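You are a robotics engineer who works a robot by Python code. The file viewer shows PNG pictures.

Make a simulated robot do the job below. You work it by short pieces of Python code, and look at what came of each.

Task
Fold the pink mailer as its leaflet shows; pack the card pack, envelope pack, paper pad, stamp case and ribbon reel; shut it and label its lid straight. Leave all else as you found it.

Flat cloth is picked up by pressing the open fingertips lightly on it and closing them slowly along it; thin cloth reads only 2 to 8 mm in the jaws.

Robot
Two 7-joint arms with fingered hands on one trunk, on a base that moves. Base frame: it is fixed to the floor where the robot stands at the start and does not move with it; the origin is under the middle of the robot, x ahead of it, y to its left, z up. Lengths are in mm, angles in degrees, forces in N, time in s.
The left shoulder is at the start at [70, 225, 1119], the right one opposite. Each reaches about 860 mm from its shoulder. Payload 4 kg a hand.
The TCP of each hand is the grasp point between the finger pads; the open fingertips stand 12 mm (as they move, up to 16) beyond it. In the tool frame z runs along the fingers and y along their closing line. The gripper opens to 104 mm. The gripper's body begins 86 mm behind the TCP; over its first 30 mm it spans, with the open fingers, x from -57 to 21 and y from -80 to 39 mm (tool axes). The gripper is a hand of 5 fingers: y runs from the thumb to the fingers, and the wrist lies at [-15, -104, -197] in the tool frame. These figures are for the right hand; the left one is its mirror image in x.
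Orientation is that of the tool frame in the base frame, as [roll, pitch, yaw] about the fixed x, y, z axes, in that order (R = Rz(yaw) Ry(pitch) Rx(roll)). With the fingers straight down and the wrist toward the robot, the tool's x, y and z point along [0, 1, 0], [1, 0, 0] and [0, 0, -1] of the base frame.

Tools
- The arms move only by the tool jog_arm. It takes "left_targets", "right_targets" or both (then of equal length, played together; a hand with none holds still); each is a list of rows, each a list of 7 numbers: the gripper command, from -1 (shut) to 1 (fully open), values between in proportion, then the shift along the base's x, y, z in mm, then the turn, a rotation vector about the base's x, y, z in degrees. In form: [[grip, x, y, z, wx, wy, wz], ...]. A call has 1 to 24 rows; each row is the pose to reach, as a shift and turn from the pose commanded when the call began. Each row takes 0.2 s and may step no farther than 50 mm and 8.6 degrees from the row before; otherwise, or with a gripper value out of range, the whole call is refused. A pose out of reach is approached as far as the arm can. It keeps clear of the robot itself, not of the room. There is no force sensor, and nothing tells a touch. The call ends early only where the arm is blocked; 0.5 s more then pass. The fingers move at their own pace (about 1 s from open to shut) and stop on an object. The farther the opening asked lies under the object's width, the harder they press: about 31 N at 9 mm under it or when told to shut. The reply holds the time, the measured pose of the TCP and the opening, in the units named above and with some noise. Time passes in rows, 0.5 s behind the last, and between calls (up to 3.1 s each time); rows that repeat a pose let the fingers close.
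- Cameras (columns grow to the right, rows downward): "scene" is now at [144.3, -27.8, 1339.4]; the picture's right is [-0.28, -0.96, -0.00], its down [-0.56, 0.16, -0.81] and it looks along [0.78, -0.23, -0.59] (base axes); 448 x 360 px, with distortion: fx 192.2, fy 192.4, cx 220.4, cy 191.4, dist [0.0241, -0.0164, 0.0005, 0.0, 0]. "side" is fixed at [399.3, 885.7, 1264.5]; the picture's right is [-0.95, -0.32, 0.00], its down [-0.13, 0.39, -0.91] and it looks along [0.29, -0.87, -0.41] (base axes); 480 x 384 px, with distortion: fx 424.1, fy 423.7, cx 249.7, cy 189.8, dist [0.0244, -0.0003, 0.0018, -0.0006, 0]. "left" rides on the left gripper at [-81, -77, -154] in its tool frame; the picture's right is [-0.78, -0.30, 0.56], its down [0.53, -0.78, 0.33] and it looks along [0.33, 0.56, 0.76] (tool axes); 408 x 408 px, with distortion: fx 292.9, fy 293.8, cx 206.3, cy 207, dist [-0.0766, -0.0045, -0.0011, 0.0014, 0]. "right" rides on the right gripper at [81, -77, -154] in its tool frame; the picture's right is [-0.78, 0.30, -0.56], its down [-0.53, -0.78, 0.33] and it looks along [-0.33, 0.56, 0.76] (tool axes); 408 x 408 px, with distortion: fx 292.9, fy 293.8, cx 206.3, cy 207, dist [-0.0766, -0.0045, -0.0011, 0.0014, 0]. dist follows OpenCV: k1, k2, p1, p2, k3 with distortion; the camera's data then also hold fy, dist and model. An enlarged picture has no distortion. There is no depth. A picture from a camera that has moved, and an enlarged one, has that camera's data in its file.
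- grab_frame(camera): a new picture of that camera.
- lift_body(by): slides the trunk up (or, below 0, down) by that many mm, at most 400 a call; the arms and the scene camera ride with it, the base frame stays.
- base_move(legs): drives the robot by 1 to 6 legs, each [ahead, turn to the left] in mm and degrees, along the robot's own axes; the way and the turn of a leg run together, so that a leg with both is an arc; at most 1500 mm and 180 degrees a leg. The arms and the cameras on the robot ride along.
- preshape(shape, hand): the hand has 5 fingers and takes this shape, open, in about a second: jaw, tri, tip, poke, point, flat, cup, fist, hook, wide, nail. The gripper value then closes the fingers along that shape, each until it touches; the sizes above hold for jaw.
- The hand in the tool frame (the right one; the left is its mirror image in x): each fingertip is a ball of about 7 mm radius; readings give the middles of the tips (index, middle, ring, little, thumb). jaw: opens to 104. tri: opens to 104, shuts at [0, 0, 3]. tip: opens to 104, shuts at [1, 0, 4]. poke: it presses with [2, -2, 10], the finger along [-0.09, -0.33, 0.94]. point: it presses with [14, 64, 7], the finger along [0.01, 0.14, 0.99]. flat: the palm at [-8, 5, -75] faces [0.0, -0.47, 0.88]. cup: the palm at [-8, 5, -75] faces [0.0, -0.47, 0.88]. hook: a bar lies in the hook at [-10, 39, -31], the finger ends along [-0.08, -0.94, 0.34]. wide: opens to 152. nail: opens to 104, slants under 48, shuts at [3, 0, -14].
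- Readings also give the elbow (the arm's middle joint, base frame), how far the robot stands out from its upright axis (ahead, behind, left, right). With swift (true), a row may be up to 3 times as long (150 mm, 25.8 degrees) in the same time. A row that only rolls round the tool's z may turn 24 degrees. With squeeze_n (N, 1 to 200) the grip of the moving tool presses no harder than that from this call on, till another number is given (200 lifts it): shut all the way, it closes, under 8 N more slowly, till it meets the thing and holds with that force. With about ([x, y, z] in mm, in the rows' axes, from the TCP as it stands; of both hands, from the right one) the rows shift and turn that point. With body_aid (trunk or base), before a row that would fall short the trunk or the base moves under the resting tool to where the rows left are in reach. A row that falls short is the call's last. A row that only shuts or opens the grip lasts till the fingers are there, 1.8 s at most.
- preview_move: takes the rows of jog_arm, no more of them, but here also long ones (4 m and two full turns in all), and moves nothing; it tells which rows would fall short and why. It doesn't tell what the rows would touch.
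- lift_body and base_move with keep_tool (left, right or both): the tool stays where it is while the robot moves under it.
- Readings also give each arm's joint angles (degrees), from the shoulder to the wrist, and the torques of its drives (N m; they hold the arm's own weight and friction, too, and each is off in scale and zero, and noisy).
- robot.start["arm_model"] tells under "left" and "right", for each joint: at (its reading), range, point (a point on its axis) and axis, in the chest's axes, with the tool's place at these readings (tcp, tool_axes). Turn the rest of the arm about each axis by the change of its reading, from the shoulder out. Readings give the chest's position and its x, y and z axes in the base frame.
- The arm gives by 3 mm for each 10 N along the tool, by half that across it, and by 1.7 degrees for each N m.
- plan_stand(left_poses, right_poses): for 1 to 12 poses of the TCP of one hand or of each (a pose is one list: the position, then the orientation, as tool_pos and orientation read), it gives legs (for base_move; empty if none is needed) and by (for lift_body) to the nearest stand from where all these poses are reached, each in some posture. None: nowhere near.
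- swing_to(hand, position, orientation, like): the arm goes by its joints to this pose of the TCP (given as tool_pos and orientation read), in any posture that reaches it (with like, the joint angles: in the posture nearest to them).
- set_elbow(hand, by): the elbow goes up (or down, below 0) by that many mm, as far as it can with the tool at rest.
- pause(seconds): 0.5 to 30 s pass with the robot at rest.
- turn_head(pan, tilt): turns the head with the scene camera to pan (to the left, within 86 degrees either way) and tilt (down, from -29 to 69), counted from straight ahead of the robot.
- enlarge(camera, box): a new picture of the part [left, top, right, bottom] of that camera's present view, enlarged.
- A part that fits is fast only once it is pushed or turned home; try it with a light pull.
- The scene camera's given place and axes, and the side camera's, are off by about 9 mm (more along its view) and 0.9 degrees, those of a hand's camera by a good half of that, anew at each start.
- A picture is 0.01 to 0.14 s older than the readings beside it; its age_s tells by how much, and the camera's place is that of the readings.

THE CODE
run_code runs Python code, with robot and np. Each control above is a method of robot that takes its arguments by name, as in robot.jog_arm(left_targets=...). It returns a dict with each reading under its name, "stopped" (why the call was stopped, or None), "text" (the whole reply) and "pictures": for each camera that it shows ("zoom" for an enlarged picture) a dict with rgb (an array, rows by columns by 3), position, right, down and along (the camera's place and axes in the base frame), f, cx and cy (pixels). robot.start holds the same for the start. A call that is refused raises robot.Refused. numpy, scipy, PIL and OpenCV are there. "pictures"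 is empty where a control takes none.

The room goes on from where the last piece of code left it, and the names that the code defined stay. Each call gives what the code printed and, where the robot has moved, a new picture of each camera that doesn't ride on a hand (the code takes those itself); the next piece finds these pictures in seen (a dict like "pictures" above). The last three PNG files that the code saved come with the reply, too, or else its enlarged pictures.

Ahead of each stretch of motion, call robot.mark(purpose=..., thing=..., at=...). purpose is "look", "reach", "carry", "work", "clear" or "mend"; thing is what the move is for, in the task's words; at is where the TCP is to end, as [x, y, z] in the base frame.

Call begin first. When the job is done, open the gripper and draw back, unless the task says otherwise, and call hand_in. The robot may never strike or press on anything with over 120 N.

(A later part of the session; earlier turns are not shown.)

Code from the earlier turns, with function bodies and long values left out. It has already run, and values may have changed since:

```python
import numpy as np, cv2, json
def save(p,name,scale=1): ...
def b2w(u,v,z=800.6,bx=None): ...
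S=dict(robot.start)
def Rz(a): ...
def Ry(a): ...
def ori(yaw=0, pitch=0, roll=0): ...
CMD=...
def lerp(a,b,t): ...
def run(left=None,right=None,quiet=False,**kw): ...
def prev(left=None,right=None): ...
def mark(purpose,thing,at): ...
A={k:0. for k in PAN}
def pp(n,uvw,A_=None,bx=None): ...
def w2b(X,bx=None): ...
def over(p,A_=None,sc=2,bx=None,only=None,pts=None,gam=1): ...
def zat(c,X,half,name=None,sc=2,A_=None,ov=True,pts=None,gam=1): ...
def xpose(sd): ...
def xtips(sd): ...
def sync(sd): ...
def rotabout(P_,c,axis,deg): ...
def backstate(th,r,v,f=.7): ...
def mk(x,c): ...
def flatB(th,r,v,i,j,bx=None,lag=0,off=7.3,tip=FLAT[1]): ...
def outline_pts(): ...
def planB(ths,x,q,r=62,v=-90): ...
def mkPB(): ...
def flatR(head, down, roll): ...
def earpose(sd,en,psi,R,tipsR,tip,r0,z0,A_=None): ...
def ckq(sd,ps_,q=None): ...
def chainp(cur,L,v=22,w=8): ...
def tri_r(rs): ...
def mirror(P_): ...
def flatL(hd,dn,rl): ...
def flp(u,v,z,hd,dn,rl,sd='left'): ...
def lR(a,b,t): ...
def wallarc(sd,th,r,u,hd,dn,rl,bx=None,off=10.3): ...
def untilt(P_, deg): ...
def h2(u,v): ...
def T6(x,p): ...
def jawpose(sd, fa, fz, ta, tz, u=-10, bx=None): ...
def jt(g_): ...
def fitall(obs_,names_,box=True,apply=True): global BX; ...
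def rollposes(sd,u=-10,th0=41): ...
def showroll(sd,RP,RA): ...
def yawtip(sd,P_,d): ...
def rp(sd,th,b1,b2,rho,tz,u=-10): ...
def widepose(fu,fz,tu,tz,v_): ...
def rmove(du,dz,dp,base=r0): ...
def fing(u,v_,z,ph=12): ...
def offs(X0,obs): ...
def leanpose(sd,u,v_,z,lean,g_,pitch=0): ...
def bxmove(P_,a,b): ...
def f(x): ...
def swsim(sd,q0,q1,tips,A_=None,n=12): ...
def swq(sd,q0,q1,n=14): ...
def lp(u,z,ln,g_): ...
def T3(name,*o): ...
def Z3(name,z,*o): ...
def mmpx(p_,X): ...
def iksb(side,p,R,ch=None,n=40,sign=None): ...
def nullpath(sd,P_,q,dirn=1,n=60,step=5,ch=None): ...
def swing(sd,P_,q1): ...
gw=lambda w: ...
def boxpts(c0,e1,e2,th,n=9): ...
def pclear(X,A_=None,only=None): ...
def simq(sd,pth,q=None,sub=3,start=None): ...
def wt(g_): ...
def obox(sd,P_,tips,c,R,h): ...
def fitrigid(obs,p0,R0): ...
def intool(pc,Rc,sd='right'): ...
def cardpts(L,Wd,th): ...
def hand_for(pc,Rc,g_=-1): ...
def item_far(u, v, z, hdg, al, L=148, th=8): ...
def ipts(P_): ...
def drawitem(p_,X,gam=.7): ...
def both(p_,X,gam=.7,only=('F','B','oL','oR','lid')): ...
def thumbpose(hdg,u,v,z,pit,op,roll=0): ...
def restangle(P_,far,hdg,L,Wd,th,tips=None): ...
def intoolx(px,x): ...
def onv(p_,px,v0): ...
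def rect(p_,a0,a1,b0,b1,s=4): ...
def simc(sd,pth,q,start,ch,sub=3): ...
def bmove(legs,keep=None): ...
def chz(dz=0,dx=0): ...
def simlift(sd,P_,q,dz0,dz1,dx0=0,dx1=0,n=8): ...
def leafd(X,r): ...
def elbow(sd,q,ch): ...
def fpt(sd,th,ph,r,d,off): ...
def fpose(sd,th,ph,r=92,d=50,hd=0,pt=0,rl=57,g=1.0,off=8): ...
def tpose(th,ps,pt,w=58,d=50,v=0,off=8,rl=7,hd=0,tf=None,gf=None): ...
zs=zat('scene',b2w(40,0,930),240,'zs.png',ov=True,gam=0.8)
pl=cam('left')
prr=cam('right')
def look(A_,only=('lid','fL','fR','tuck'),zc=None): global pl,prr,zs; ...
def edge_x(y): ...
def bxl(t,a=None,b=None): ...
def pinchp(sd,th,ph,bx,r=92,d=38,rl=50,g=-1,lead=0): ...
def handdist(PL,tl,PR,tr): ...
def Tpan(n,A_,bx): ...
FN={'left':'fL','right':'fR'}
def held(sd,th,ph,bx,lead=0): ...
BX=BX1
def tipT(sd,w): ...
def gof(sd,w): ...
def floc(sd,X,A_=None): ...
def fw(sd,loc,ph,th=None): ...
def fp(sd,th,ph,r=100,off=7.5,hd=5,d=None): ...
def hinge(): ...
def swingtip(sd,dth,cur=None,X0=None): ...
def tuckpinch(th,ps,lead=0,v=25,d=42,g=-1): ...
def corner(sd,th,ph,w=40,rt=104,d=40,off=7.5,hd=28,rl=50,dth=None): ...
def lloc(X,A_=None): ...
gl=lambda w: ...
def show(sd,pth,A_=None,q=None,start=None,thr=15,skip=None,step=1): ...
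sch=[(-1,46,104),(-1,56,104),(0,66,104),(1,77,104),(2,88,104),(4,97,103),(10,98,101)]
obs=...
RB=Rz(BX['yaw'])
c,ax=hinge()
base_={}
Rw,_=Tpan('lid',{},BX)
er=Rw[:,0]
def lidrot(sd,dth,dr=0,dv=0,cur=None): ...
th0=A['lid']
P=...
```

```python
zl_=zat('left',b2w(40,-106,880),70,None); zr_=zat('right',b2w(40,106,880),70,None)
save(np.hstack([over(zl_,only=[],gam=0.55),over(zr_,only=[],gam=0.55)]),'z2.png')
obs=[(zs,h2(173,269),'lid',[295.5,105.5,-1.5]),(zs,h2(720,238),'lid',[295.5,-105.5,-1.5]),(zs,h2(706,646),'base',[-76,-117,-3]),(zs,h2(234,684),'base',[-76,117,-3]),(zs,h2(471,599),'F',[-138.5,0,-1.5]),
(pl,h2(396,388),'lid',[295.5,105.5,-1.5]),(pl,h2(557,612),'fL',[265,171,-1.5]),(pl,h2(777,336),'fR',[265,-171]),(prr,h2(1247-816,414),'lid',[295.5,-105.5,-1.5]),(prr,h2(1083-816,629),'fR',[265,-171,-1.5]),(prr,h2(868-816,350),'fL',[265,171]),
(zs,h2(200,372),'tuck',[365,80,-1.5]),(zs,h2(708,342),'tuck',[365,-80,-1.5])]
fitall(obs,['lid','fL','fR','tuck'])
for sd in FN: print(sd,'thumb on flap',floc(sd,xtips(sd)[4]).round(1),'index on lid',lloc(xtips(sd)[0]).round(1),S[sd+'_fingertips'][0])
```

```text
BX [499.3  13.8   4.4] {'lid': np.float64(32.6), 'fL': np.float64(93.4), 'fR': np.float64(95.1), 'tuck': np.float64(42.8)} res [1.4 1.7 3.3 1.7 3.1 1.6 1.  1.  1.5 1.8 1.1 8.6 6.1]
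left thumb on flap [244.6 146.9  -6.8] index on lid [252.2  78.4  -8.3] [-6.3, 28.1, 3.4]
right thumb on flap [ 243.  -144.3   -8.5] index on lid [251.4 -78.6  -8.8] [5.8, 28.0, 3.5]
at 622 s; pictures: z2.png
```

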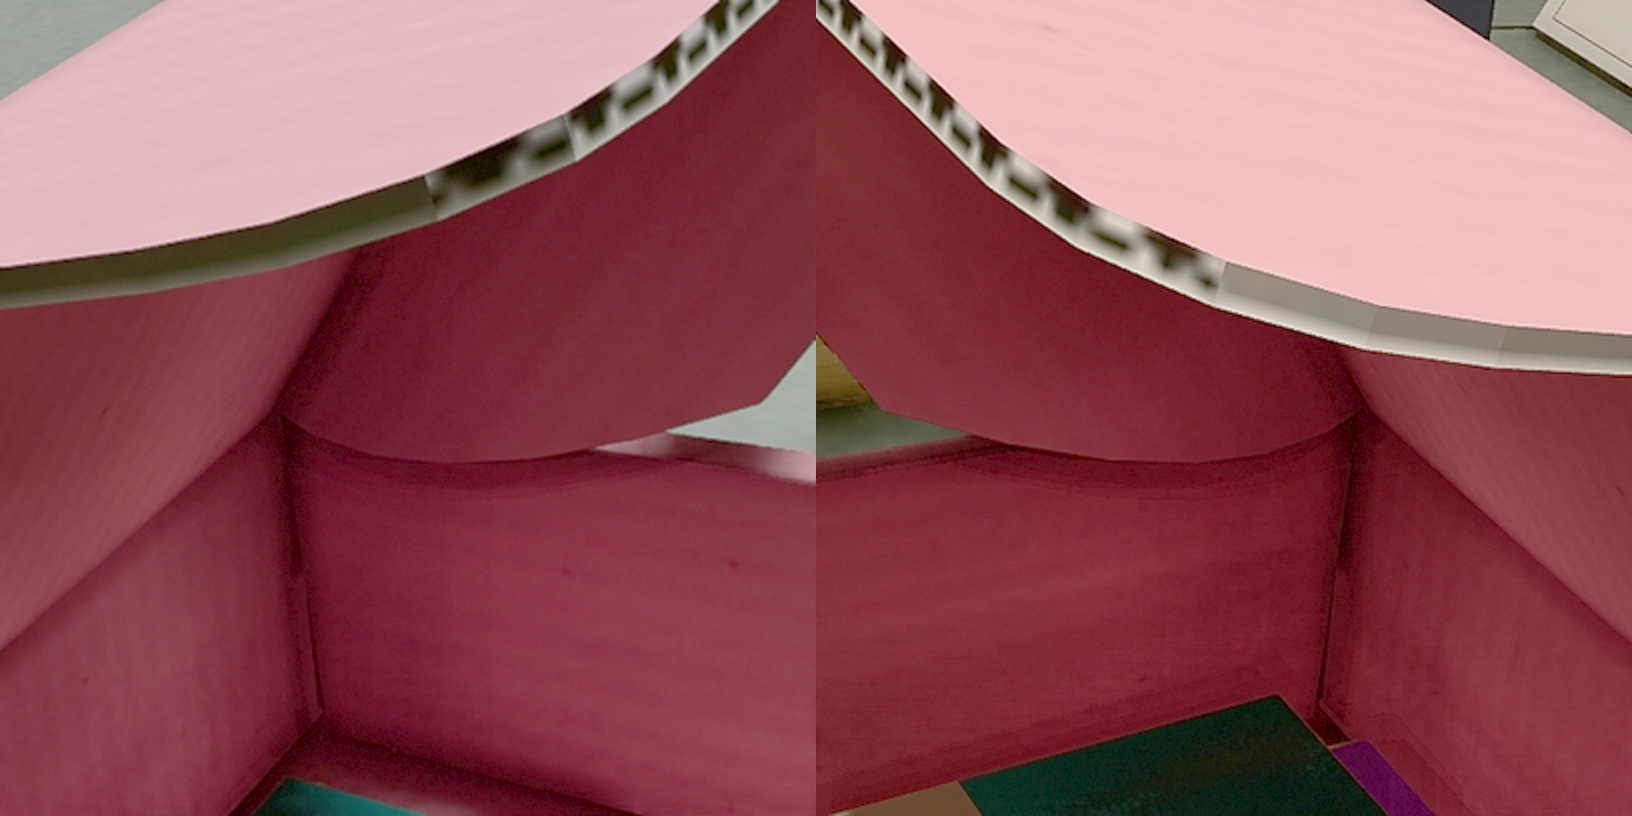

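```python
sync('left'); sync('right'); RB=Rz(BX['yaw'])
c,ax=hinge(); Rw,_=Tpan('lid',{},BX); er=Rw[:,0]
for sd in FN: base_[sd]=[CMD[sd][0].copy(),CMD[sd][1].copy(),CMD[sd][2]]
P={sd:[lidrot(sd,t,dr,0) for t,dr in ((4,0),(9,1),(14,2),(19,3))] for sd in FN}
for sd in FN: show(sd,P[sd],[{'lid':A['lid']+t} for t in (4,9,14,19)],thr=14)
if prev(left=P['left'],right=P['right']): run(left=P['left'],right=P['right'])
A['lid']+=19
look(None,only=('lid','fL','fR','F','tuck'),zc=b2w(0,0,910))
zd=zat('side',b2w(0,0,900),150,'zd.png',ov=False,gam=0.8)
```

```text
l True [ 52  69 -70 121  80  -7  14] [  2  97 143] [ 184  523 1062] {'lid': (-4, 'indextip'), 'fL': (-6, 'thumbtip')}
l True [ 44  68 -63 122  68  -4  18] [ -4  97 137] [ 172  523 1047] {'lid': (-4, 'indextip'), 'fL': (-6, 'thumbtip')}
l True [ 34  67 -56 123  61  -2  17] [-10  97 131] [ 159  521 1029] {'lid': (-4, 'indextip'), 'fL': (-6, 'thumbtip')}
l True [ 26  66 -50 124  56   1  14] [-16  97 124] [ 147  519 1014] {'lid': (-4, 'indextip'), 'fL': (-6, 'thumbtip')}
r True [ 31  47 -35 111  96 -36 -15] [  3 -97 143] [ 195 -462  949] {'lid': (-4, 'indextip'), 'fR': (-4, 'thumbtip')}
r True [ 27  47 -33 113  97 -33 -23] [ -4 -97 137] [ 181 -463  941] {'lid': (-4, 'indextip'), 'fR': (-4, 'thumbtip')}
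r True [ 22  47 -31 114 100 -31 -31] [-10 -97 131] [ 166 -461  931] {'lid': (-4, 'indextip'), 'fR': (-4, 'thumbtip')}
r True [ 17  45 -28 115 103 -29 -41] [-15 -97 124] [ 151 -455  918] {'lid': (-4, 'indextip'), 'fR': (-4, 'thumbtip')}
every row is in reach
left t 623.0 pos [475.61 111.39 925.92] err(box) [-0.39  1.92 -1.1 ] rot err [0.24 0.12 0.05] gap 39.7 q [ 26.  66. -50. 124.  57.   0.  14.]
right t 623.0 pos [491.76 -83.32 926.95] err(box) [-0.11  1.3  -0.31] rot err [-0.05  0.17 -0.07] gap 37.6 q [ 17.  45. -27. 115. 103. -30. -41.]
at 623 s; pictures: scene, side, zl.png, zs.png, zd.png
```

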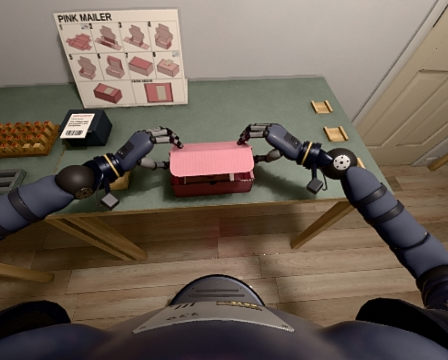

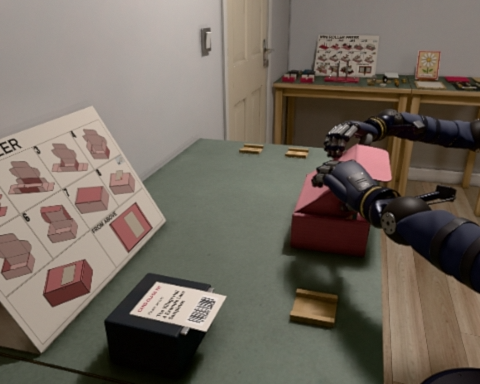

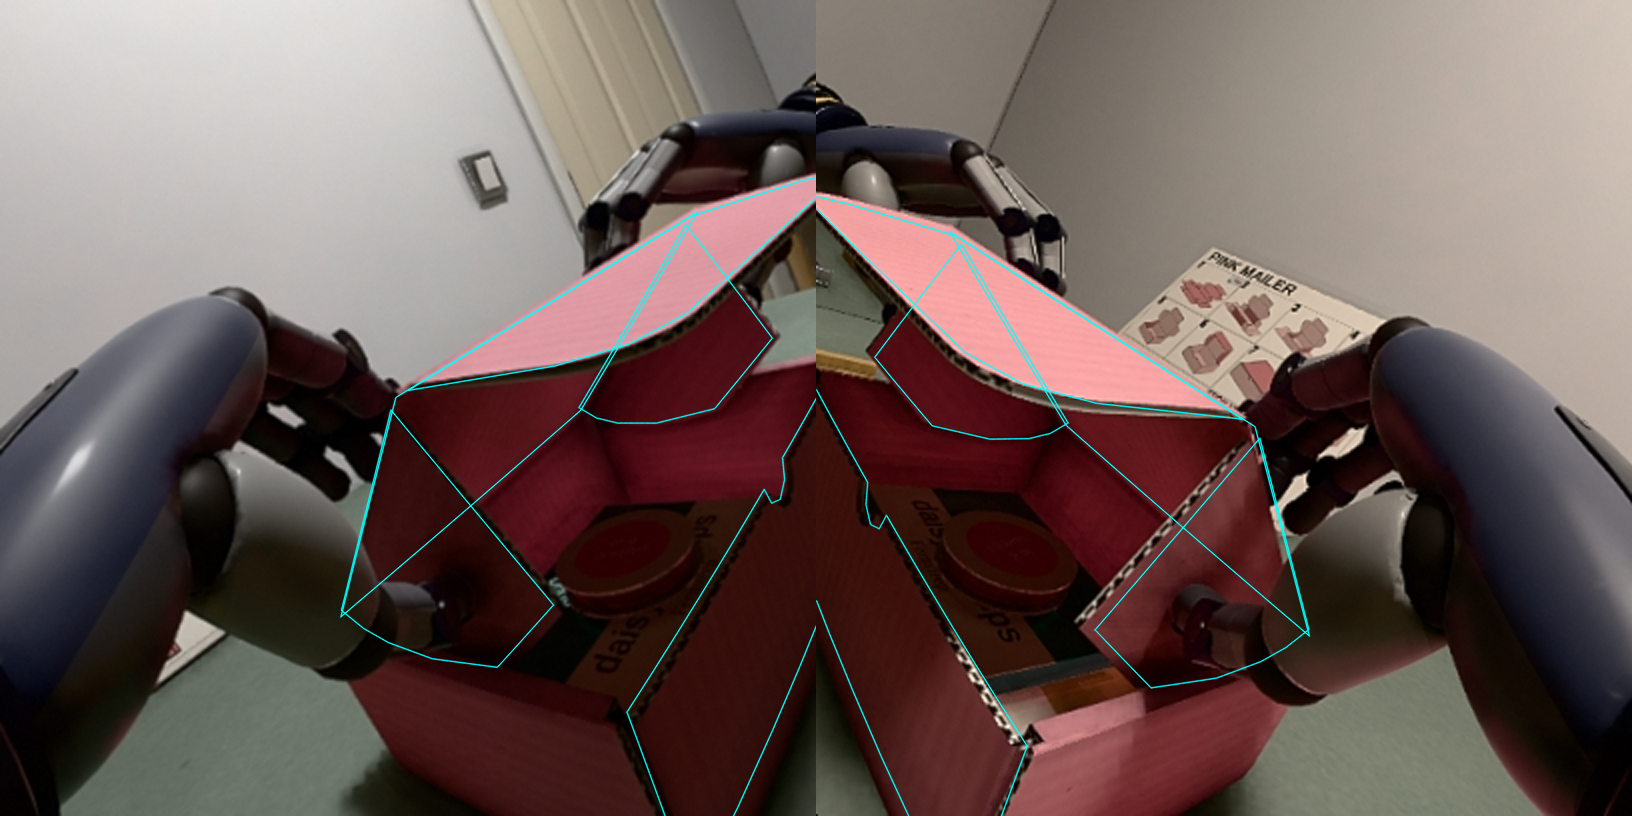

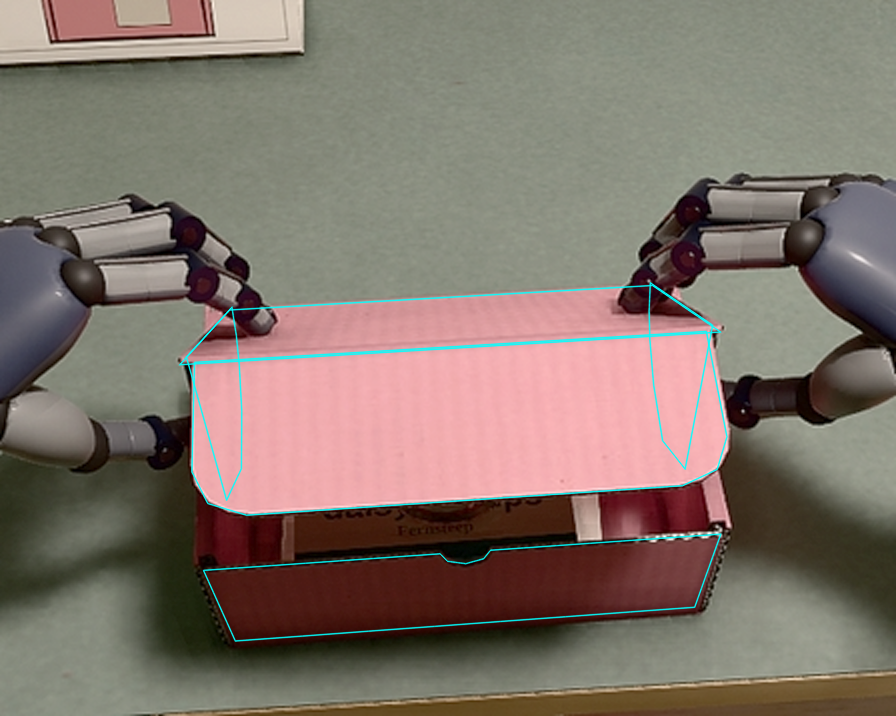

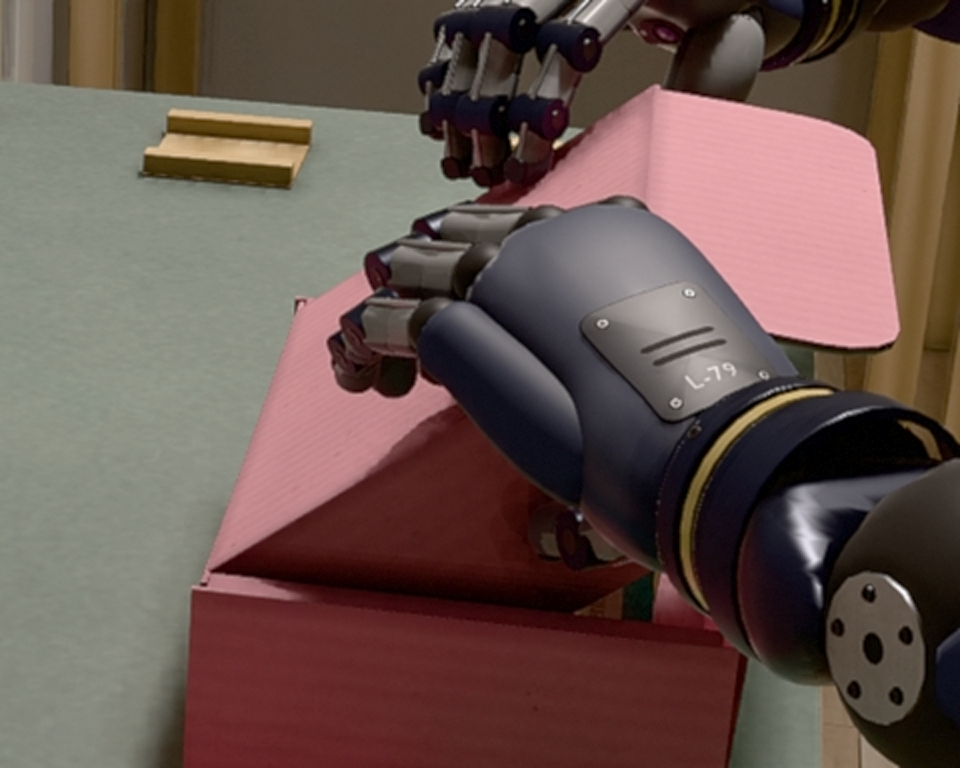

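```python
obs=[(zs,h2(181,362),'lid',[295.5,105.5,-1.5]),(zs,h2(723,327),'lid',[295.5,-105.5,-1.5]),(zs,h2(704,612),'base',[-76,-117,-3]),(zs,h2(230,648),'base',[-76,117,-3]),(zs,h2(466,565),'F',[-138.5,0,-1.5]),
(pl,h2(397,391),'lid',[295.5,105.5,-1.5]),(pl,h2(779,336),'fR',[265,-171]),(prr,h2(1247-816,419),'lid',[295.5,-105.5,-1.5]),(prr,h2(1080-816,624),'fR',[265,-171,-1.5]),(prr,h2(868-816,349),'fL',[265,171]),
(prr,h2(1024-816,752),'F',[-149.5,-113,-1.5]),(pl,h2(622,718),'F',[-149.5,113,-1.5]),
(zs,h2(350,510),'tuck',[[365,80,-3],[365,-80,-3]]),(zs,h2(600,491),'tuck',[[365,80,-3],[365,-80,-3]]),(zd,h2(656,86),'lid',[295.5,-105.5,-3]),(zd,h2(888,240),'tuck',[[365,80,-3],[365,-80,-3]])]
fitall(obs,['lid','fL','fR','tuck','F'])
sync('left'); sync('right'); RB=Rz(BX['yaw'])
for sd in FN: print(sd,'thumb on flap',floc(sd,xtips(sd)[4]).round(1),'index on lid',lloc(xtips(sd)[0]).round(1))
from scipy.optimize import brentq
def tpose(th,ps,pt,w=62,d=52,v=0,off=7.5,rl=7):
    g=gw(w); R=RB@ori(0,pt,rl); t=tipT('right',w)[4]
    X=pp('tuck',[295.5+d,v,-3-off],{'lid':th,'tuck':ps})
    return [X-R@t,R,g]
def fingap(P_,th,w=62):
    L=lloc(tipT('right',w)[:3]@P_[1].T+P_[0],{'lid':th}); return (-L[:,2]-3-7.5).min(), L[1,0]-150
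th=A['lid']
ptl=brentq(lambda p_: fingap(tpose(th,103,p_),th)[0],0,50); print('landing pitch',ptl,fingap(tpose(th,103,ptl),th))
T0=tpose(th,A['tuck'],8,off=19)
cur=CMD['right']
X1=[cur[0]+RB@np.array([0,-22,18.]),lerp(cur,T0,.08)[1],gw(46)]
X2=[b2w(-35,-118,985),lerp(cur,T0,.45)[1],gw(58)]
X3=[T0[0]+RB@np.array([0,-50,14.]),lerp(cur,T0,.8)[1],gw(62)]
px=chainp(cur,[X1,X2,X3,T0],v=26,w=7.5)
q=show('right',px,thr=22)
ts=[(th,A['tuck']+1,8),(th,55,12),(th,65,16),(th,75,20),(th,85,ptl-1),(th,95,ptl),(th,103,ptl)]
pt_=[tpose(*t) for t in ts]
q=show('right',pt_,[{'tuck':t[1]} for t in ts],q=q,start=T0,thr=22)
print([handdist(CMD['left'],jt(gl(40)),P_,jt(gl(62))) for P_ in (T0,pt_[-1])])
```

```text
BX [497.4  12.6   3.9] {'lid': np.float64(51.5), 'fL': np.float64(85.5), 'fR': np.float64(98.4), 'tuck': np.float64(43.9), 'F': np.float64(87.3)} res [ 0.4  2.   3.1  1.4  0.2  0.7  1.9  2.2  1.2  0.3  1.   2.   0.8 -0.6  1.   0.2]
left thumb on flap [245.8 146.9  -4.5] index on lid [253.6  81.5  -6.3]
right thumb on flap [ 244.1 -140.7   -7.7] index on lid [251.9 -76.5  -8.7]
landing pitch 18.13990283525464 (np.float64(-1.0658141036401503e-14), np.float64(97.18225774221105))
r True [ 18  49 -28 117  99 -28 -34] [ -12 -106  133] [ 151 -468  933] {'lid': (6, 'indextip'), 'fR': (6, 'thumbtip')}
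r True [ 20  52 -29 118  95 -27 -26] [ -12 -117  142] [ 151 -480  947] {'lid': (15, 'indextip'), 'fR': (17, 'thumbtip')}
r True [ 22  55 -31 124  75 -26  -2] [ -18 -117  152] [ 153 -490  964] {'lid': (21, 'indextip'), 'fR': (17, 'thumbtip')}
r True [ 22  53 -27 128  61 -35  15] [ -24 -118  162] [ 156 -485  957] {'fR': (17, 'thumbtip')}
r True [ 23  51 -26 132  53 -45  26] [ -29 -118  172] [ 164 -478  951] {'lid': (22, 'thumbtip'), 'fR': (20, 'thumbtip')}
r True [ 27  49 -25 136  47 -56  34] [ -35 -118  182] [ 179 -469  949] {'tuck': (20, 'thumbtip')}
r True [ 34  41 -31 139  39 -72  44] [-43 -96 189] [ 219 -437  939] {'tuck': (1, 'thumbtip')}
r True [ 42  33 -37 140  33 -89  51] [-50 -74 196] [ 264 -397  940] {'tuck': (10, 'thumbtip')}
r True [  49   24  -43  139   29 -104   58] [-58 -51 203] [ 305 -351  951] {'tuck': (21, 'thumbtip')}
r True [  53   17  -49  135   25 -112   63] [-58 -26 196] [ 327 -310  958] {'tuck': (16, 'thumbtip')}
r True [  63   15  -59  129   30 -115   76] [-58  -1 189] [ 356 -296 1001] {'tuck': (12, 'thumbtip')}
r True [  61   16  -61  129   28 -113   76] [-56  -1 177] [ 352 -300  995] {'lid': (14, 'middletip'), 'tuck': (0, 'thumbtip')}
r True [  61   17  -64  131   23 -112   78] [-57  -2 170] [ 348 -306  990] {'lid': (11, 'middletip'), 'tuck': (0, 'thumbtip')}
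r True [  60   18  -68  133   17 -111   79] [-56  -2 164] [ 344 -311  986] {'lid': (8, 'middletip'), 'tuck': (0, 'thumbtip')}
r True [  59   19  -71  134   11 -109   81] [-54  -2 158] [ 341 -316  983] {'lid': (7, 'middletip'), 'tuck': (0, 'thumbtip')}
r True [  59   19  -70  132   14 -107   80] [-48  -2 148] [ 339 -318  981] {'lid': (1, 'middletip'), 'tuck': (0, 'thumbtip')}
r True [  58   20  -71  131   12 -105   80] [-42  -2 142] [ 336 -322  978] {'lid': (0, 'middletip'), 'tuck': (0, 'thumbtip')}
r True [  58   20  -72  130   11 -104   80] [-36  -2 138] [ 335 -324  977] {'lid': (0, 'middletip'), 'tuck': (0, 'thumbtip')}
[(75, 'index', 'indextip'), (62, 'indextip', 'indextip')]
at 623 s; pictures: none, as the robot has not moved
```

```python
HD=20; RLL=12
def tpose(th,ps,pt,w=66,d=52,v=0,off=7.5):
    g=gw(w); R=RB@Ry(-pt)@ori(HD,0,RLL); t=tipT('right',w)[4]
    X=pp('tuck',[295.5+d,v,-3-off],{'lid':th,'tuck':ps})
    return [X-R@t,R,g]
def fingap(P_,th,w=66):
    L=lloc(tipT('right',w)[:3]@P_[1].T+P_[0],{'lid':th}); return (-L[:,2]-3-7.5).min(), (L[:,0]-150).round(), (-L[:,2]-10.5).round(1)
ptl=brentq(lambda p_: fingap(tpose(th,103,p_),th)[0],0,50); print('landing pitch',ptl,fingap(tpose(th,103,ptl),th))
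T0=tpose(th,A['tuck'],10,off=19)
X2=[b2w(-32,-122,992),lerp(cur,T0,.5)[1],gw(58)]
X3=[T0[0]+RB@np.array([0,-55,14.]),lerp(cur,T0,.85)[1],gw(66)]
X1=[cur[0]+RB@np.array([0,-22,18.]),lerp(cur,T0,.08)[1],gw(46)]
px=chainp(cur,[X1,X2,X3,T0],v=26,w=7.5)
q=show('right',px,thr=22)
ts=[(th,A['tuck']+1,10),(th,55,13),(th,65,16),(th,75,19),(th,85,ptl+1),(th,95,ptl+1),(th,103,ptl)]
pt_=[tpose(*t) for t in ts]
q=show('right',pt_,[{'tuck':t[1]} for t in ts],q=q,start=T0,thr=22)
print([handdist(CMD['left'],jt(gl(40)),P_,jt(gl(66))) for P_ in (T0,pt_[-1])])
ts2=[(th+k,103,ptl+k) for k in (5,10,15)]
q=show('right',[tpose(*t) for t in ts2],[{'tuck':t[1],'lid':t[0]} for t in ts2],q=q,start=pt_[-1],thr=22)
prev(right=px+pt_)
```

```text
landing pitch 18.443013754710336 (np.float64(6.394884621840902e-14), array([102.,  95.,  92.]), array([0. , 2.4, 8.3]))
r True [ 19  48 -28 116 100 -29 -35] [ -12 -106  133] [ 152 -466  931] {'lid': (6, 'indextip'), 'fR': (7, 'thumbtip')}
r True [ 20  51 -28 117  98 -29 -31] [ -12 -117  142] [ 152 -477  944] {'lid': (14, 'indextip'), 'fR': (18, 'indextip')}
r True [ 25  56 -32 123  81 -29  -6] [ -19 -119  158] [ 161 -494  972] {'fR': (20, 'thumbtip')}
r True [ 29  56 -31 127  69 -38  12] [ -25 -120  173] [ 171 -495  980] {}
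r True [ 34  55 -31 131  63 -49  23] [ -32 -122  189] [ 188 -491  986] {}
r True [ 39  50 -33 133  56 -58  31] [ -39 -102  193] [ 213 -473  979] {'lid': (21, 'thumbtip'), 'tuck': (12, 'thumbtip')}
r True [ 44  45 -37 135  51 -68  38] [-45 -82 197] [ 242 -451  976] {'tuck': (9, 'thumbtip')}
r True [ 49  39 -41 136  48 -78  44] [-52 -62 201] [ 271 -426  977] {'tuck': (15, 'thumbtip')}
r True [ 53  33 -44 135  46 -86  50] [-58 -42 205] [ 299 -397  983] {'tuck': (22, 'thumbtip')}
r True [ 55  29 -48 134  43 -90  53] [-58 -24 200] [ 315 -374  983] {'tuck': (18, 'thumbtip')}
r True [ 57  25 -51 132  41 -94  55] [-58  -5 195] [ 328 -351  985] {'tuck': (15, 'thumbtip')}
r True [ 59  20 -54 129  39 -97  58] [-58  13 191] [ 339 -327  987] {'tuck': (12, 'thumbtip')}
r True [ 57  21 -55 129  37 -95  57] [-57  13 178] [ 334 -331  980] {'lid': (16, 'indextip'), 'tuck': (0, 'thumbtip')}
r True [ 56  22 -57 131  33 -94  57] [-57  13 171] [ 328 -336  974] {'lid': (11, 'indextip'), 'tuck': (0, 'thumbtip')}
r True [ 54  23 -59 132  28 -91  57] [-56  13 164] [ 322 -342  968] {'lid': (8, 'indextip'), 'tuck': (0, 'thumbtip')}
r True [ 53  24 -60 133  23 -89  57] [-53  13 157] [ 315 -347  962] {'lid': (6, 'indextip'), 'tuck': (0, 'thumbtip')}
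r True [ 52  25 -61 132  22 -87  57] [-49  13 150] [ 312 -349  959] {'lid': (3, 'indextip'), 'tuck': (0, 'thumbtip')}
r True [ 51  25 -61 131  21 -85  56] [-42  13 143] [ 309 -351  957] {'lid': (1, 'indextip'), 'tuck': (0, 'thumbtip')}
r True [ 51  25 -61 129  22 -84  56] [-36  13 138] [ 309 -351  957] {'lid': (0, 'indextip'), 'tuck': (0, 'thumbtip')}
[(52, 'index', 'indextip'), (32, 'indextip', 'indextip')]
r True [ 48  26 -64 132  14 -82  57] [-41  13 128] [ 296 -358  946] {'lid': (0, 'indextip'), 'tuck': (0, 'thumbtip')}
r True [ 45  28 -68 133   4 -79  58] [-46  13 118] [ 282 -365  934] {'F': (16, 'thumbtip'), 'lid': (0, 'indextip'), 'tuck': (0, 'thumbtip')}
r True [ 42  29 -71 134  -5 -75  59] [-49  13 107] [ 267 -371  924] {'F': (6, 'thumbtip'), 'lid': (0, 'indextip'), 'tuck': (0, 'thumbtip')}
every row is in reach
at 623 s; pictures: scene, side
```

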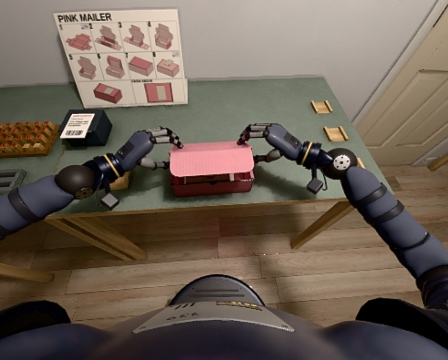

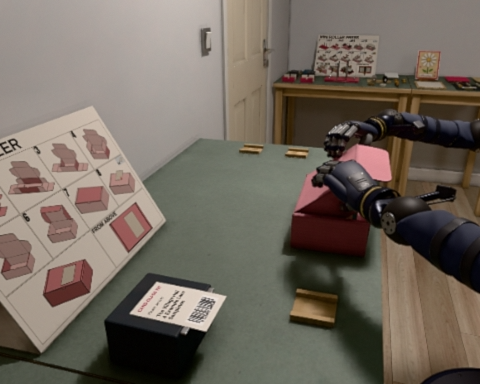

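```python
mark('reach','pink mailer lid tuck',T0[0])
if run(right=px,quiet=True):
    mark('work','pink mailer lid tuck',pt_[-1][0])
    run(right=pt_[:5])
look({'tuck':85},only=('lid','fL','fR','F','tuck'),zc=b2w(0,0,910))
zd=zat('side',b2w(-20,0,900),150,'zd.png',A_={'tuck':85},ov=True,gam=0.8)
```

```text
right t 628.1 pos [447.16  21.31 951.9 ] err(box) [-0.84 -0.68 -0.76] rot err [0.02 0.06 0.13] gap 69.3 q [ 52.  25. -61. 133.  22. -87.  57.]
at 628 s; pictures: scene, side, zl.png, zs.png, zd.png
```

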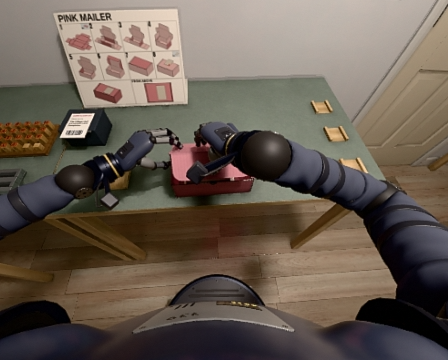

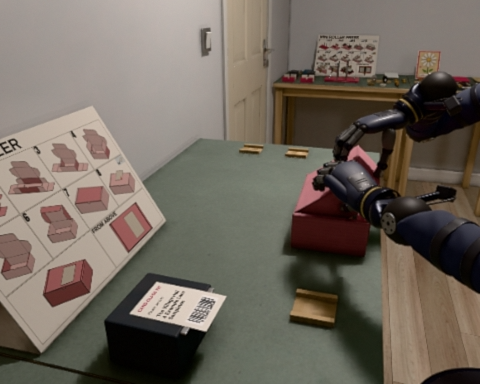

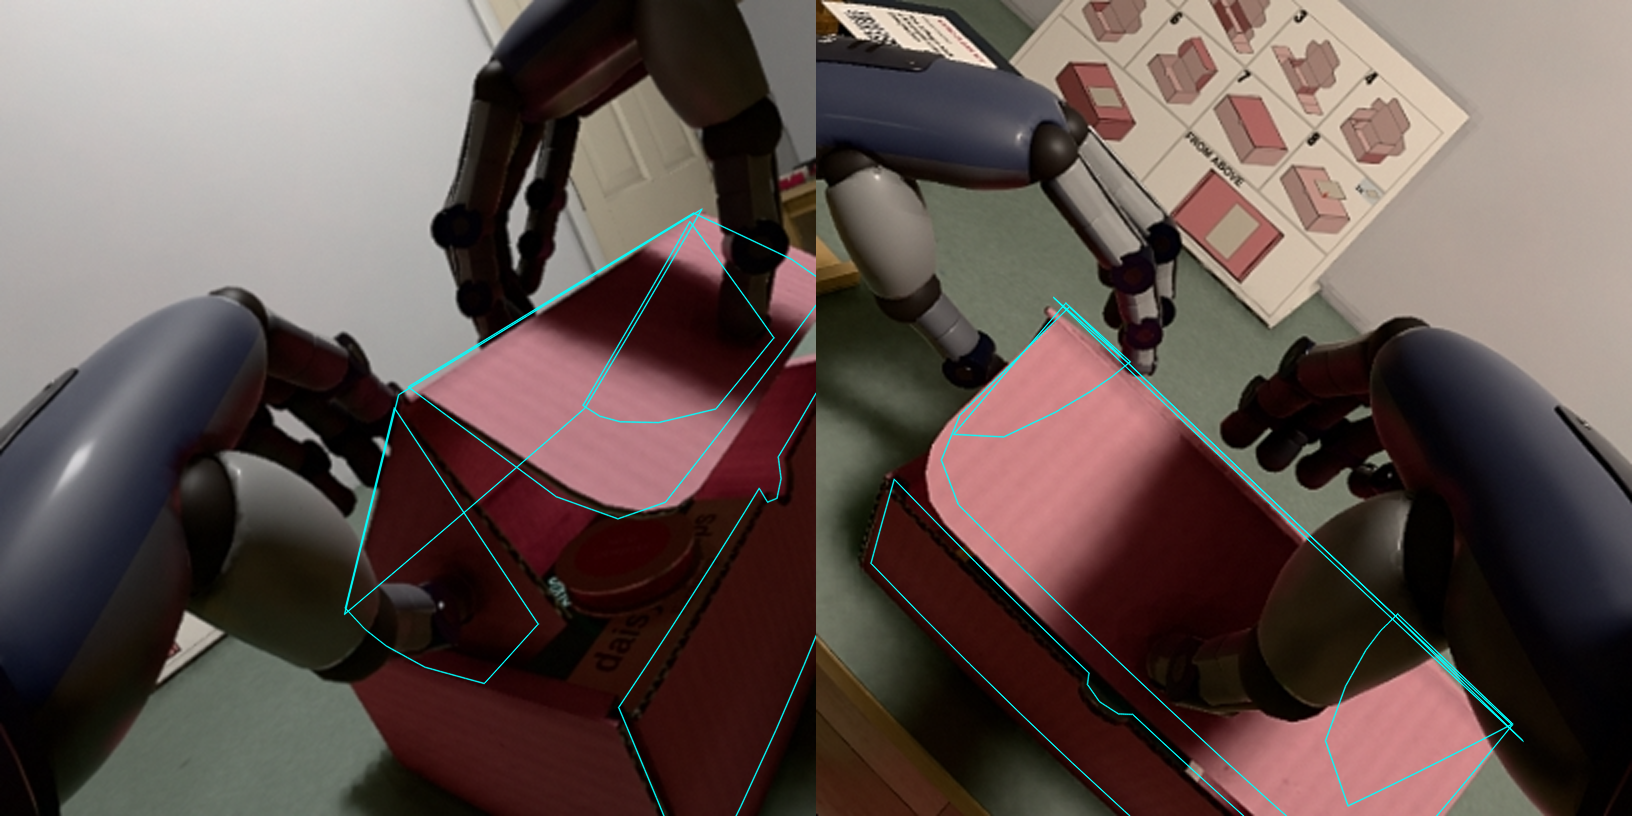

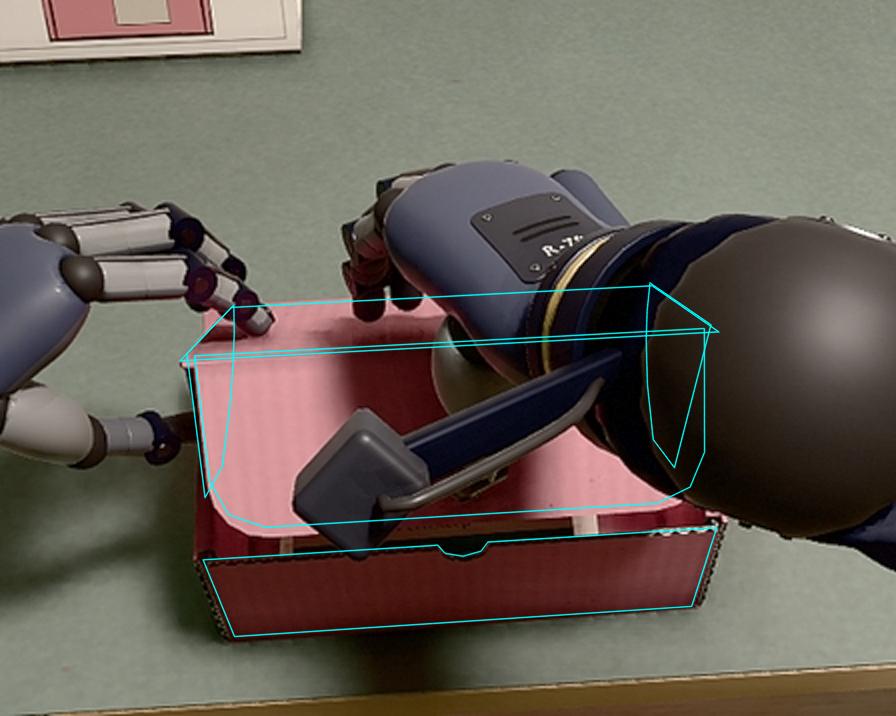

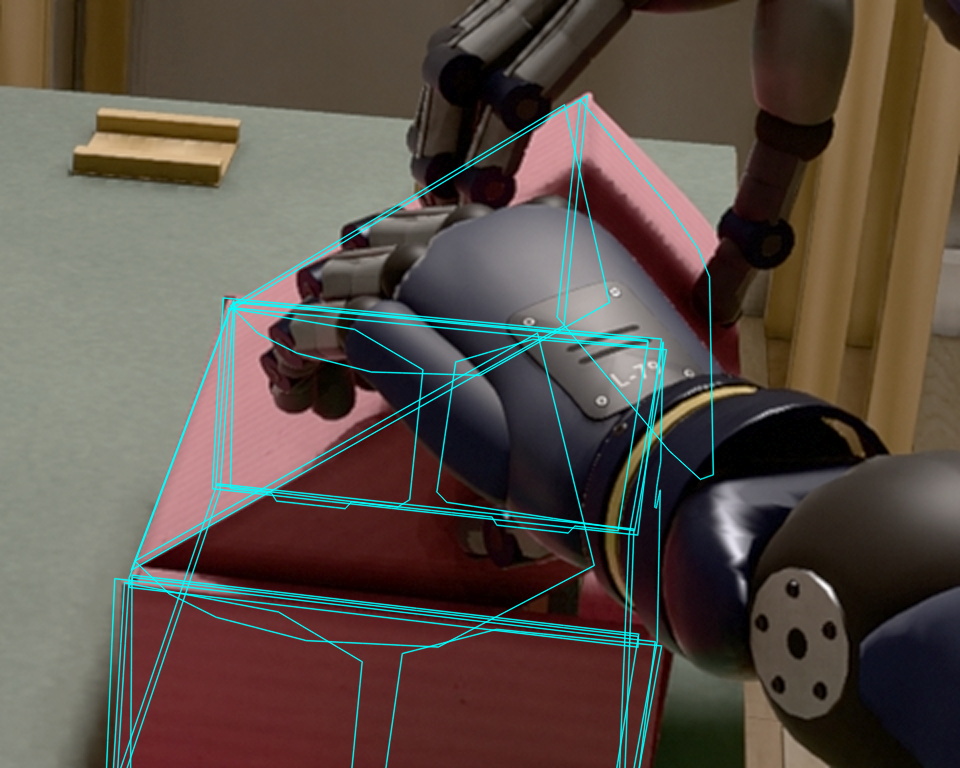

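```python
TE=[[365,80,-3],[365,-80,-3]]
obs=[(zs,h2(182,365),'lid',[295.5,105.5,-1.5]),(zs,h2(701,607),'base',[-76,-117,-3]),(zs,h2(227,641),'base',[-76,117,-3]),(zs,h2(463,558),'F',[-138.5,0,-1.5]),
(pl,h2(400,393),'lid',[295.5,105.5,-1.5]),(pl,h2(619,718),'F',[-149.5,113,-1.5]),(prr,h2(1049-816,311),'lid',[295.5,105.5,-3]),(prr,h2(889-816,476),'F',[-149.5,113,-1.5]),
(zs,h2(300,535),'tuck',TE),(zs,h2(620,513),'tuck',TE),(pl,h2(730,450),'tuck',TE),(pl,h2(780,380),'tuck',TE),(prr,h2(1000-816,584),'tuck',TE),(zd,h2(587,93),'lid',[295.5,-105.5,-3])]
A['tuck']=80
fitall(obs,['lid','tuck','F'])
def tloc(X,A_=None):
    Rw,tw=Tpan('tuck',A_ or {},BX); return (X-tw)@Rw-[295.5,0,0]
print('thumb on tuck',tloc(xtips('right')[4]),'fingers',lloc(xtips('right')[:3]).round(1).tolist(),S['right_fingertips'][4],tipT('right',66)[4])
print(w2b(pp('F',[-149.5,0,0])))
```

```text
BX [498.5  12.7   4.1] {'lid': np.float64(53.4), 'tuck': np.float64(81.3), 'F': np.float64(86.9)} res [ 0.9  1.5  0.5  0.4  2.9  2.5  3.5  2.  -0.7 -1.3  1.   1.1  2.8  2.2]
thumb on tuck [ 49.01  -0.94 -12.31] fingers [[271.7, 31.9, -17.0], [266.3, 16.6, -19.4], [263.6, 0.7, -25.3]] [0.2, -41.6, 4.2] [  0.   -41.     6.08]
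[-77.03   0.    73.47]
at 628 s; pictures: none, as the robot has not moved
```

```python
sync('right'); sync('left'); RB=Rz(BX['yaw'])
p,R=xpose('right'); TT=(xtips('right')-p)@R
def tpose(th,ps,pt,d=49.5,v=0,off=9.3):
    R=RB@Ry(-pt)@ori(HD,0,RLL)
    X=pp('tuck',[295.5+d,v,-3-off],{'lid':th,'tuck':ps})
    return [X-R@TT[4],R,gw(66)]
def fingap(P_,th):
    L=lloc(TT[:3]@P_[1].T+P_[0],{'lid':th}); return (-L[:,2]-3-7.5).min(), (L[:,0]-150).round(), (-L[:,2]-10.5).round(1)
th=A['lid']
ptl=brentq(lambda p_: fingap(tpose(th,104,p_),th)[0],0,50); print(ptl,fingap(tpose(th,104,ptl),th))
pt_=[tpose(th,88,ptl+1.5),tpose(th,95,ptl+1),tpose(th,100,ptl+.5),tpose(th+.5,104,ptl+.5)]
print([fingap(P_,th)[0].round(1) for P_ in pt_])
if prev(right=pt_): run(right=pt_)
look({'tuck':104},only=('lid','F','tuck'),zc=b2w(0,0,910))
zd=zat('side',b2w(-20,0,900),150,'zd.png',A_={'tuck':104},ov=True,gam=0.8)
```

```text
15.848303067342778 (np.float64(3.375077994860476e-14), array([98., 93., 90.]), array([0. , 2. , 7.8]))
[np.float64(2.7), np.float64(1.2), np.float64(0.4), np.float64(-0.9)]
every row is in reach
right t 629.3 pos [462.12  22.33 933.49] err(box) [ 0.9  -1.   -0.62] rot err [ 0.09  0.01 -0.07] gap 65.0 q [ 52.  25. -61. 128.  25. -84.  56.]
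at 629 s; pictures: scene, side, zl.png, zs.png, zd.png
```

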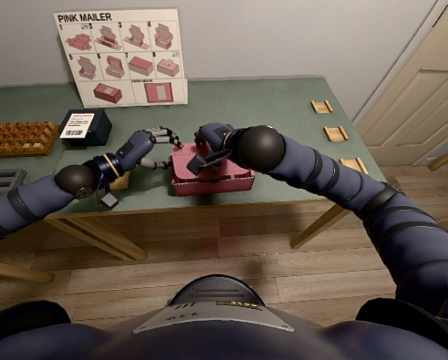

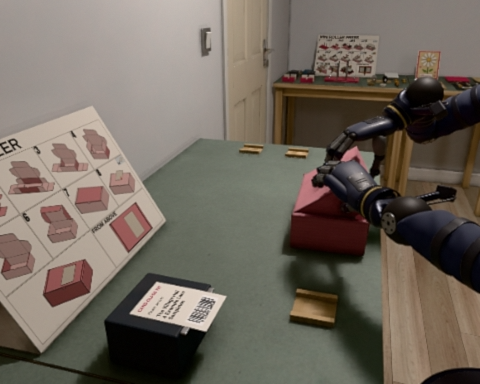

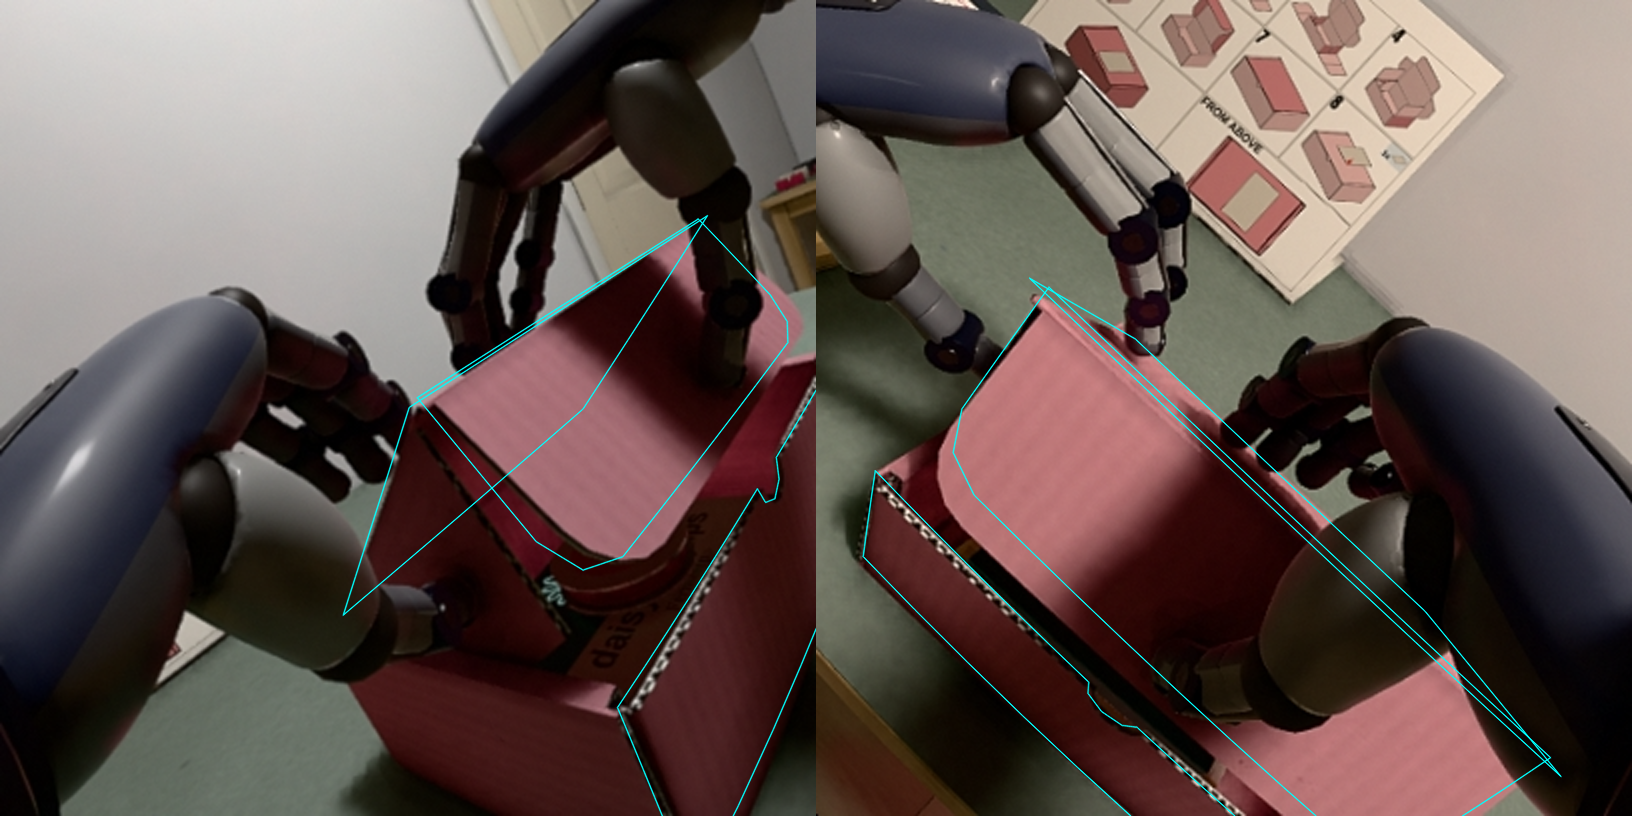

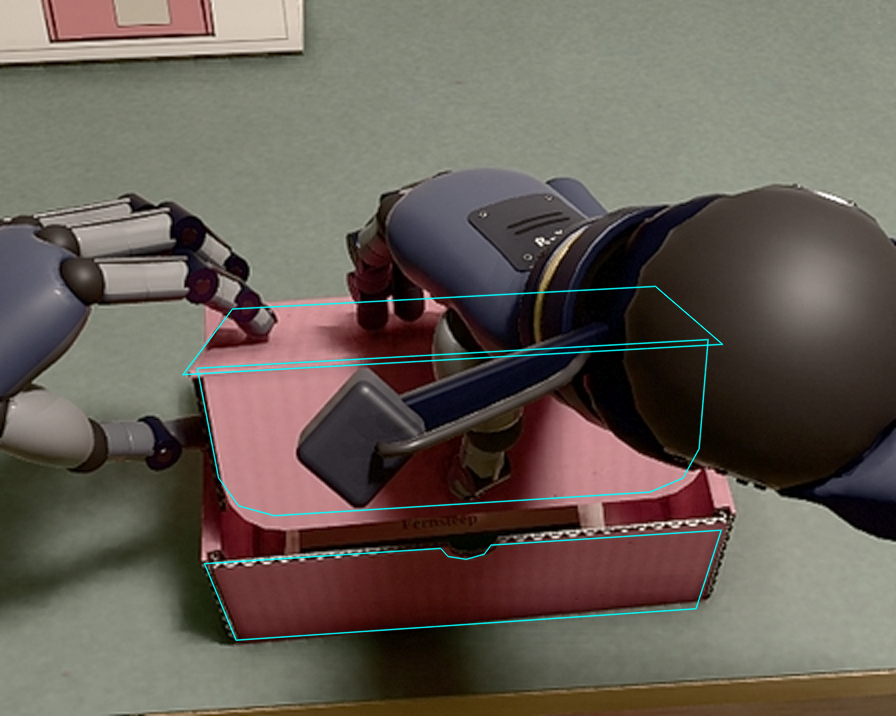

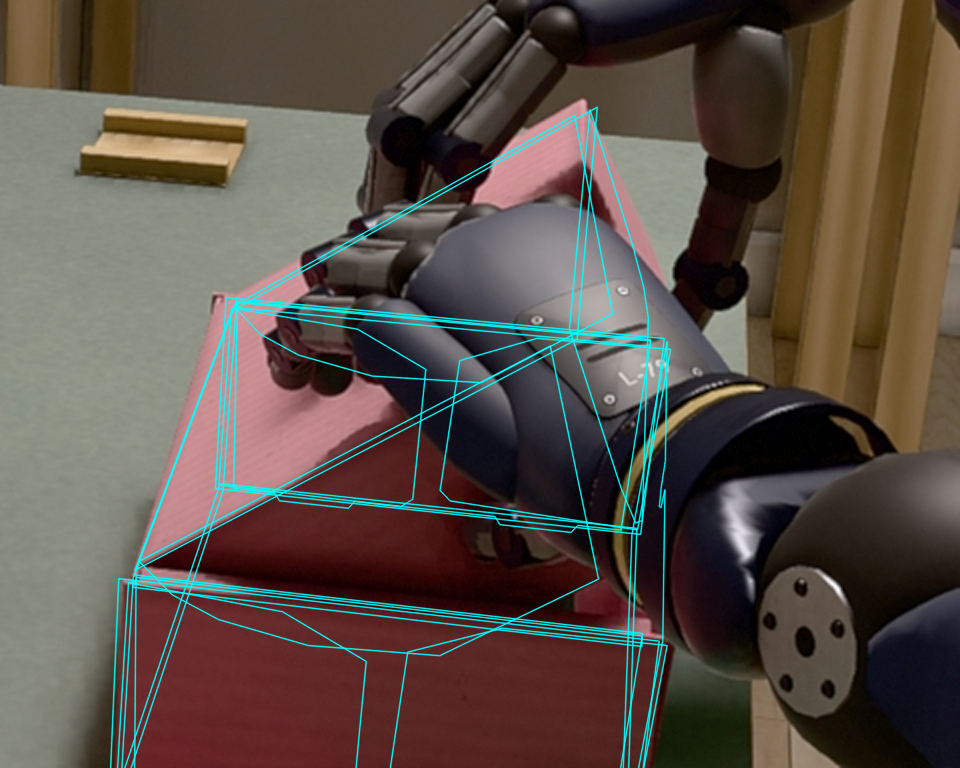

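```python
save(np.hstack([over(pl,only=[],gam=0.7),over(prr,only=[],gam=0.7)]),'zl.png')
obs=[(zs,h2(190,375),'lid',[295.5,105.5,-1.5]),(zs,h2(710,598),'base',[-76,-117,-3]),(zs,h2(236,643),'base',[-76,117,-3]),(zs,h2(471,556),'F',[-138.5,0,-1.5]),(zs,h2(728,517),'F',[-149.5,-113,-1.5]),(zs,h2(209,563),'F',[-149.5,113,-1.5]),
(pl,h2(418,405),'lid',[295.5,105.5,-1.5]),(pl,h2(625,714),'F',[-149.5,113,-1.5]),(prr,h2(1034-816,297),'lid',[295.5,105.5,-3]),(prr,h2(879-816,486),'F',[-149.5,113,-1.5]),
(zs,h2(300,530),'tuck',TE),(zs,h2(620,501),'tuck',TE),(pl,h2(690,502),'tuck',TE),(pl,h2(780,372),'tuck',TE),(prr,h2(1020-816,577),'tuck',TE),(prr,h2(1240-816,773),'tuck',TE),(zd,h2(583,99),'lid',[295.5,-105.5,-3]),(zd,h2(217,296),'B',[149.5,-113,-3])]
A['tuck']=97
fitall(obs,['lid','tuck','F'])
print('thumb on tuck',tloc(xtips('right')[4]),'fingers',lloc(xtips('right')[:3]).round(1).tolist())
print(w2b(pp('F',[-149.5,0,0])),w2b(pp('tuck',TE)))
for t in range(54,70,2): print(t,w2b(pp('tuck',[365,0,-3],{'lid':t})).round(1))
save(over(zs,only=('lid','F','tuck'),gam=0.8),'zs.png')
```

```text
BX [501.8  11.    5.4] {'lid': np.float64(54.7), 'tuck': np.float64(96.7), 'F': np.float64(86.9)} res [ 0.9  3.   1.3  1.2  2.   1.6  0.8  3.9  3.6  2.4 -0.2 -1.4  0.4  0.9  0.4 -0.   1.8  2. ]
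thumb on tuck [ 49.76   0.38 -10.58] fingers [[249.2, 33.7, -10.6], [243.8, 18.3, -12.3], [241.0, 2.3, -17.8]]
[-77.04   0.    73.47] [[-80.09  80.    95.64]
 [-80.09 -80.    95.64]]
54 [-79.8  -0.   97.6]
56 [-80.5  -0.   92.3]
58 [-81.1  -0.   86.9]
60 [-81.4  -0.   81.5]
62 [-81.6  -0.   76.1]
64 [-81.6  -0.   70.6]
66 [-81.4  -0.   65.2]
68 [-81.    0.   59.8]
at 629 s; pictures: zl.png, zs.png
```

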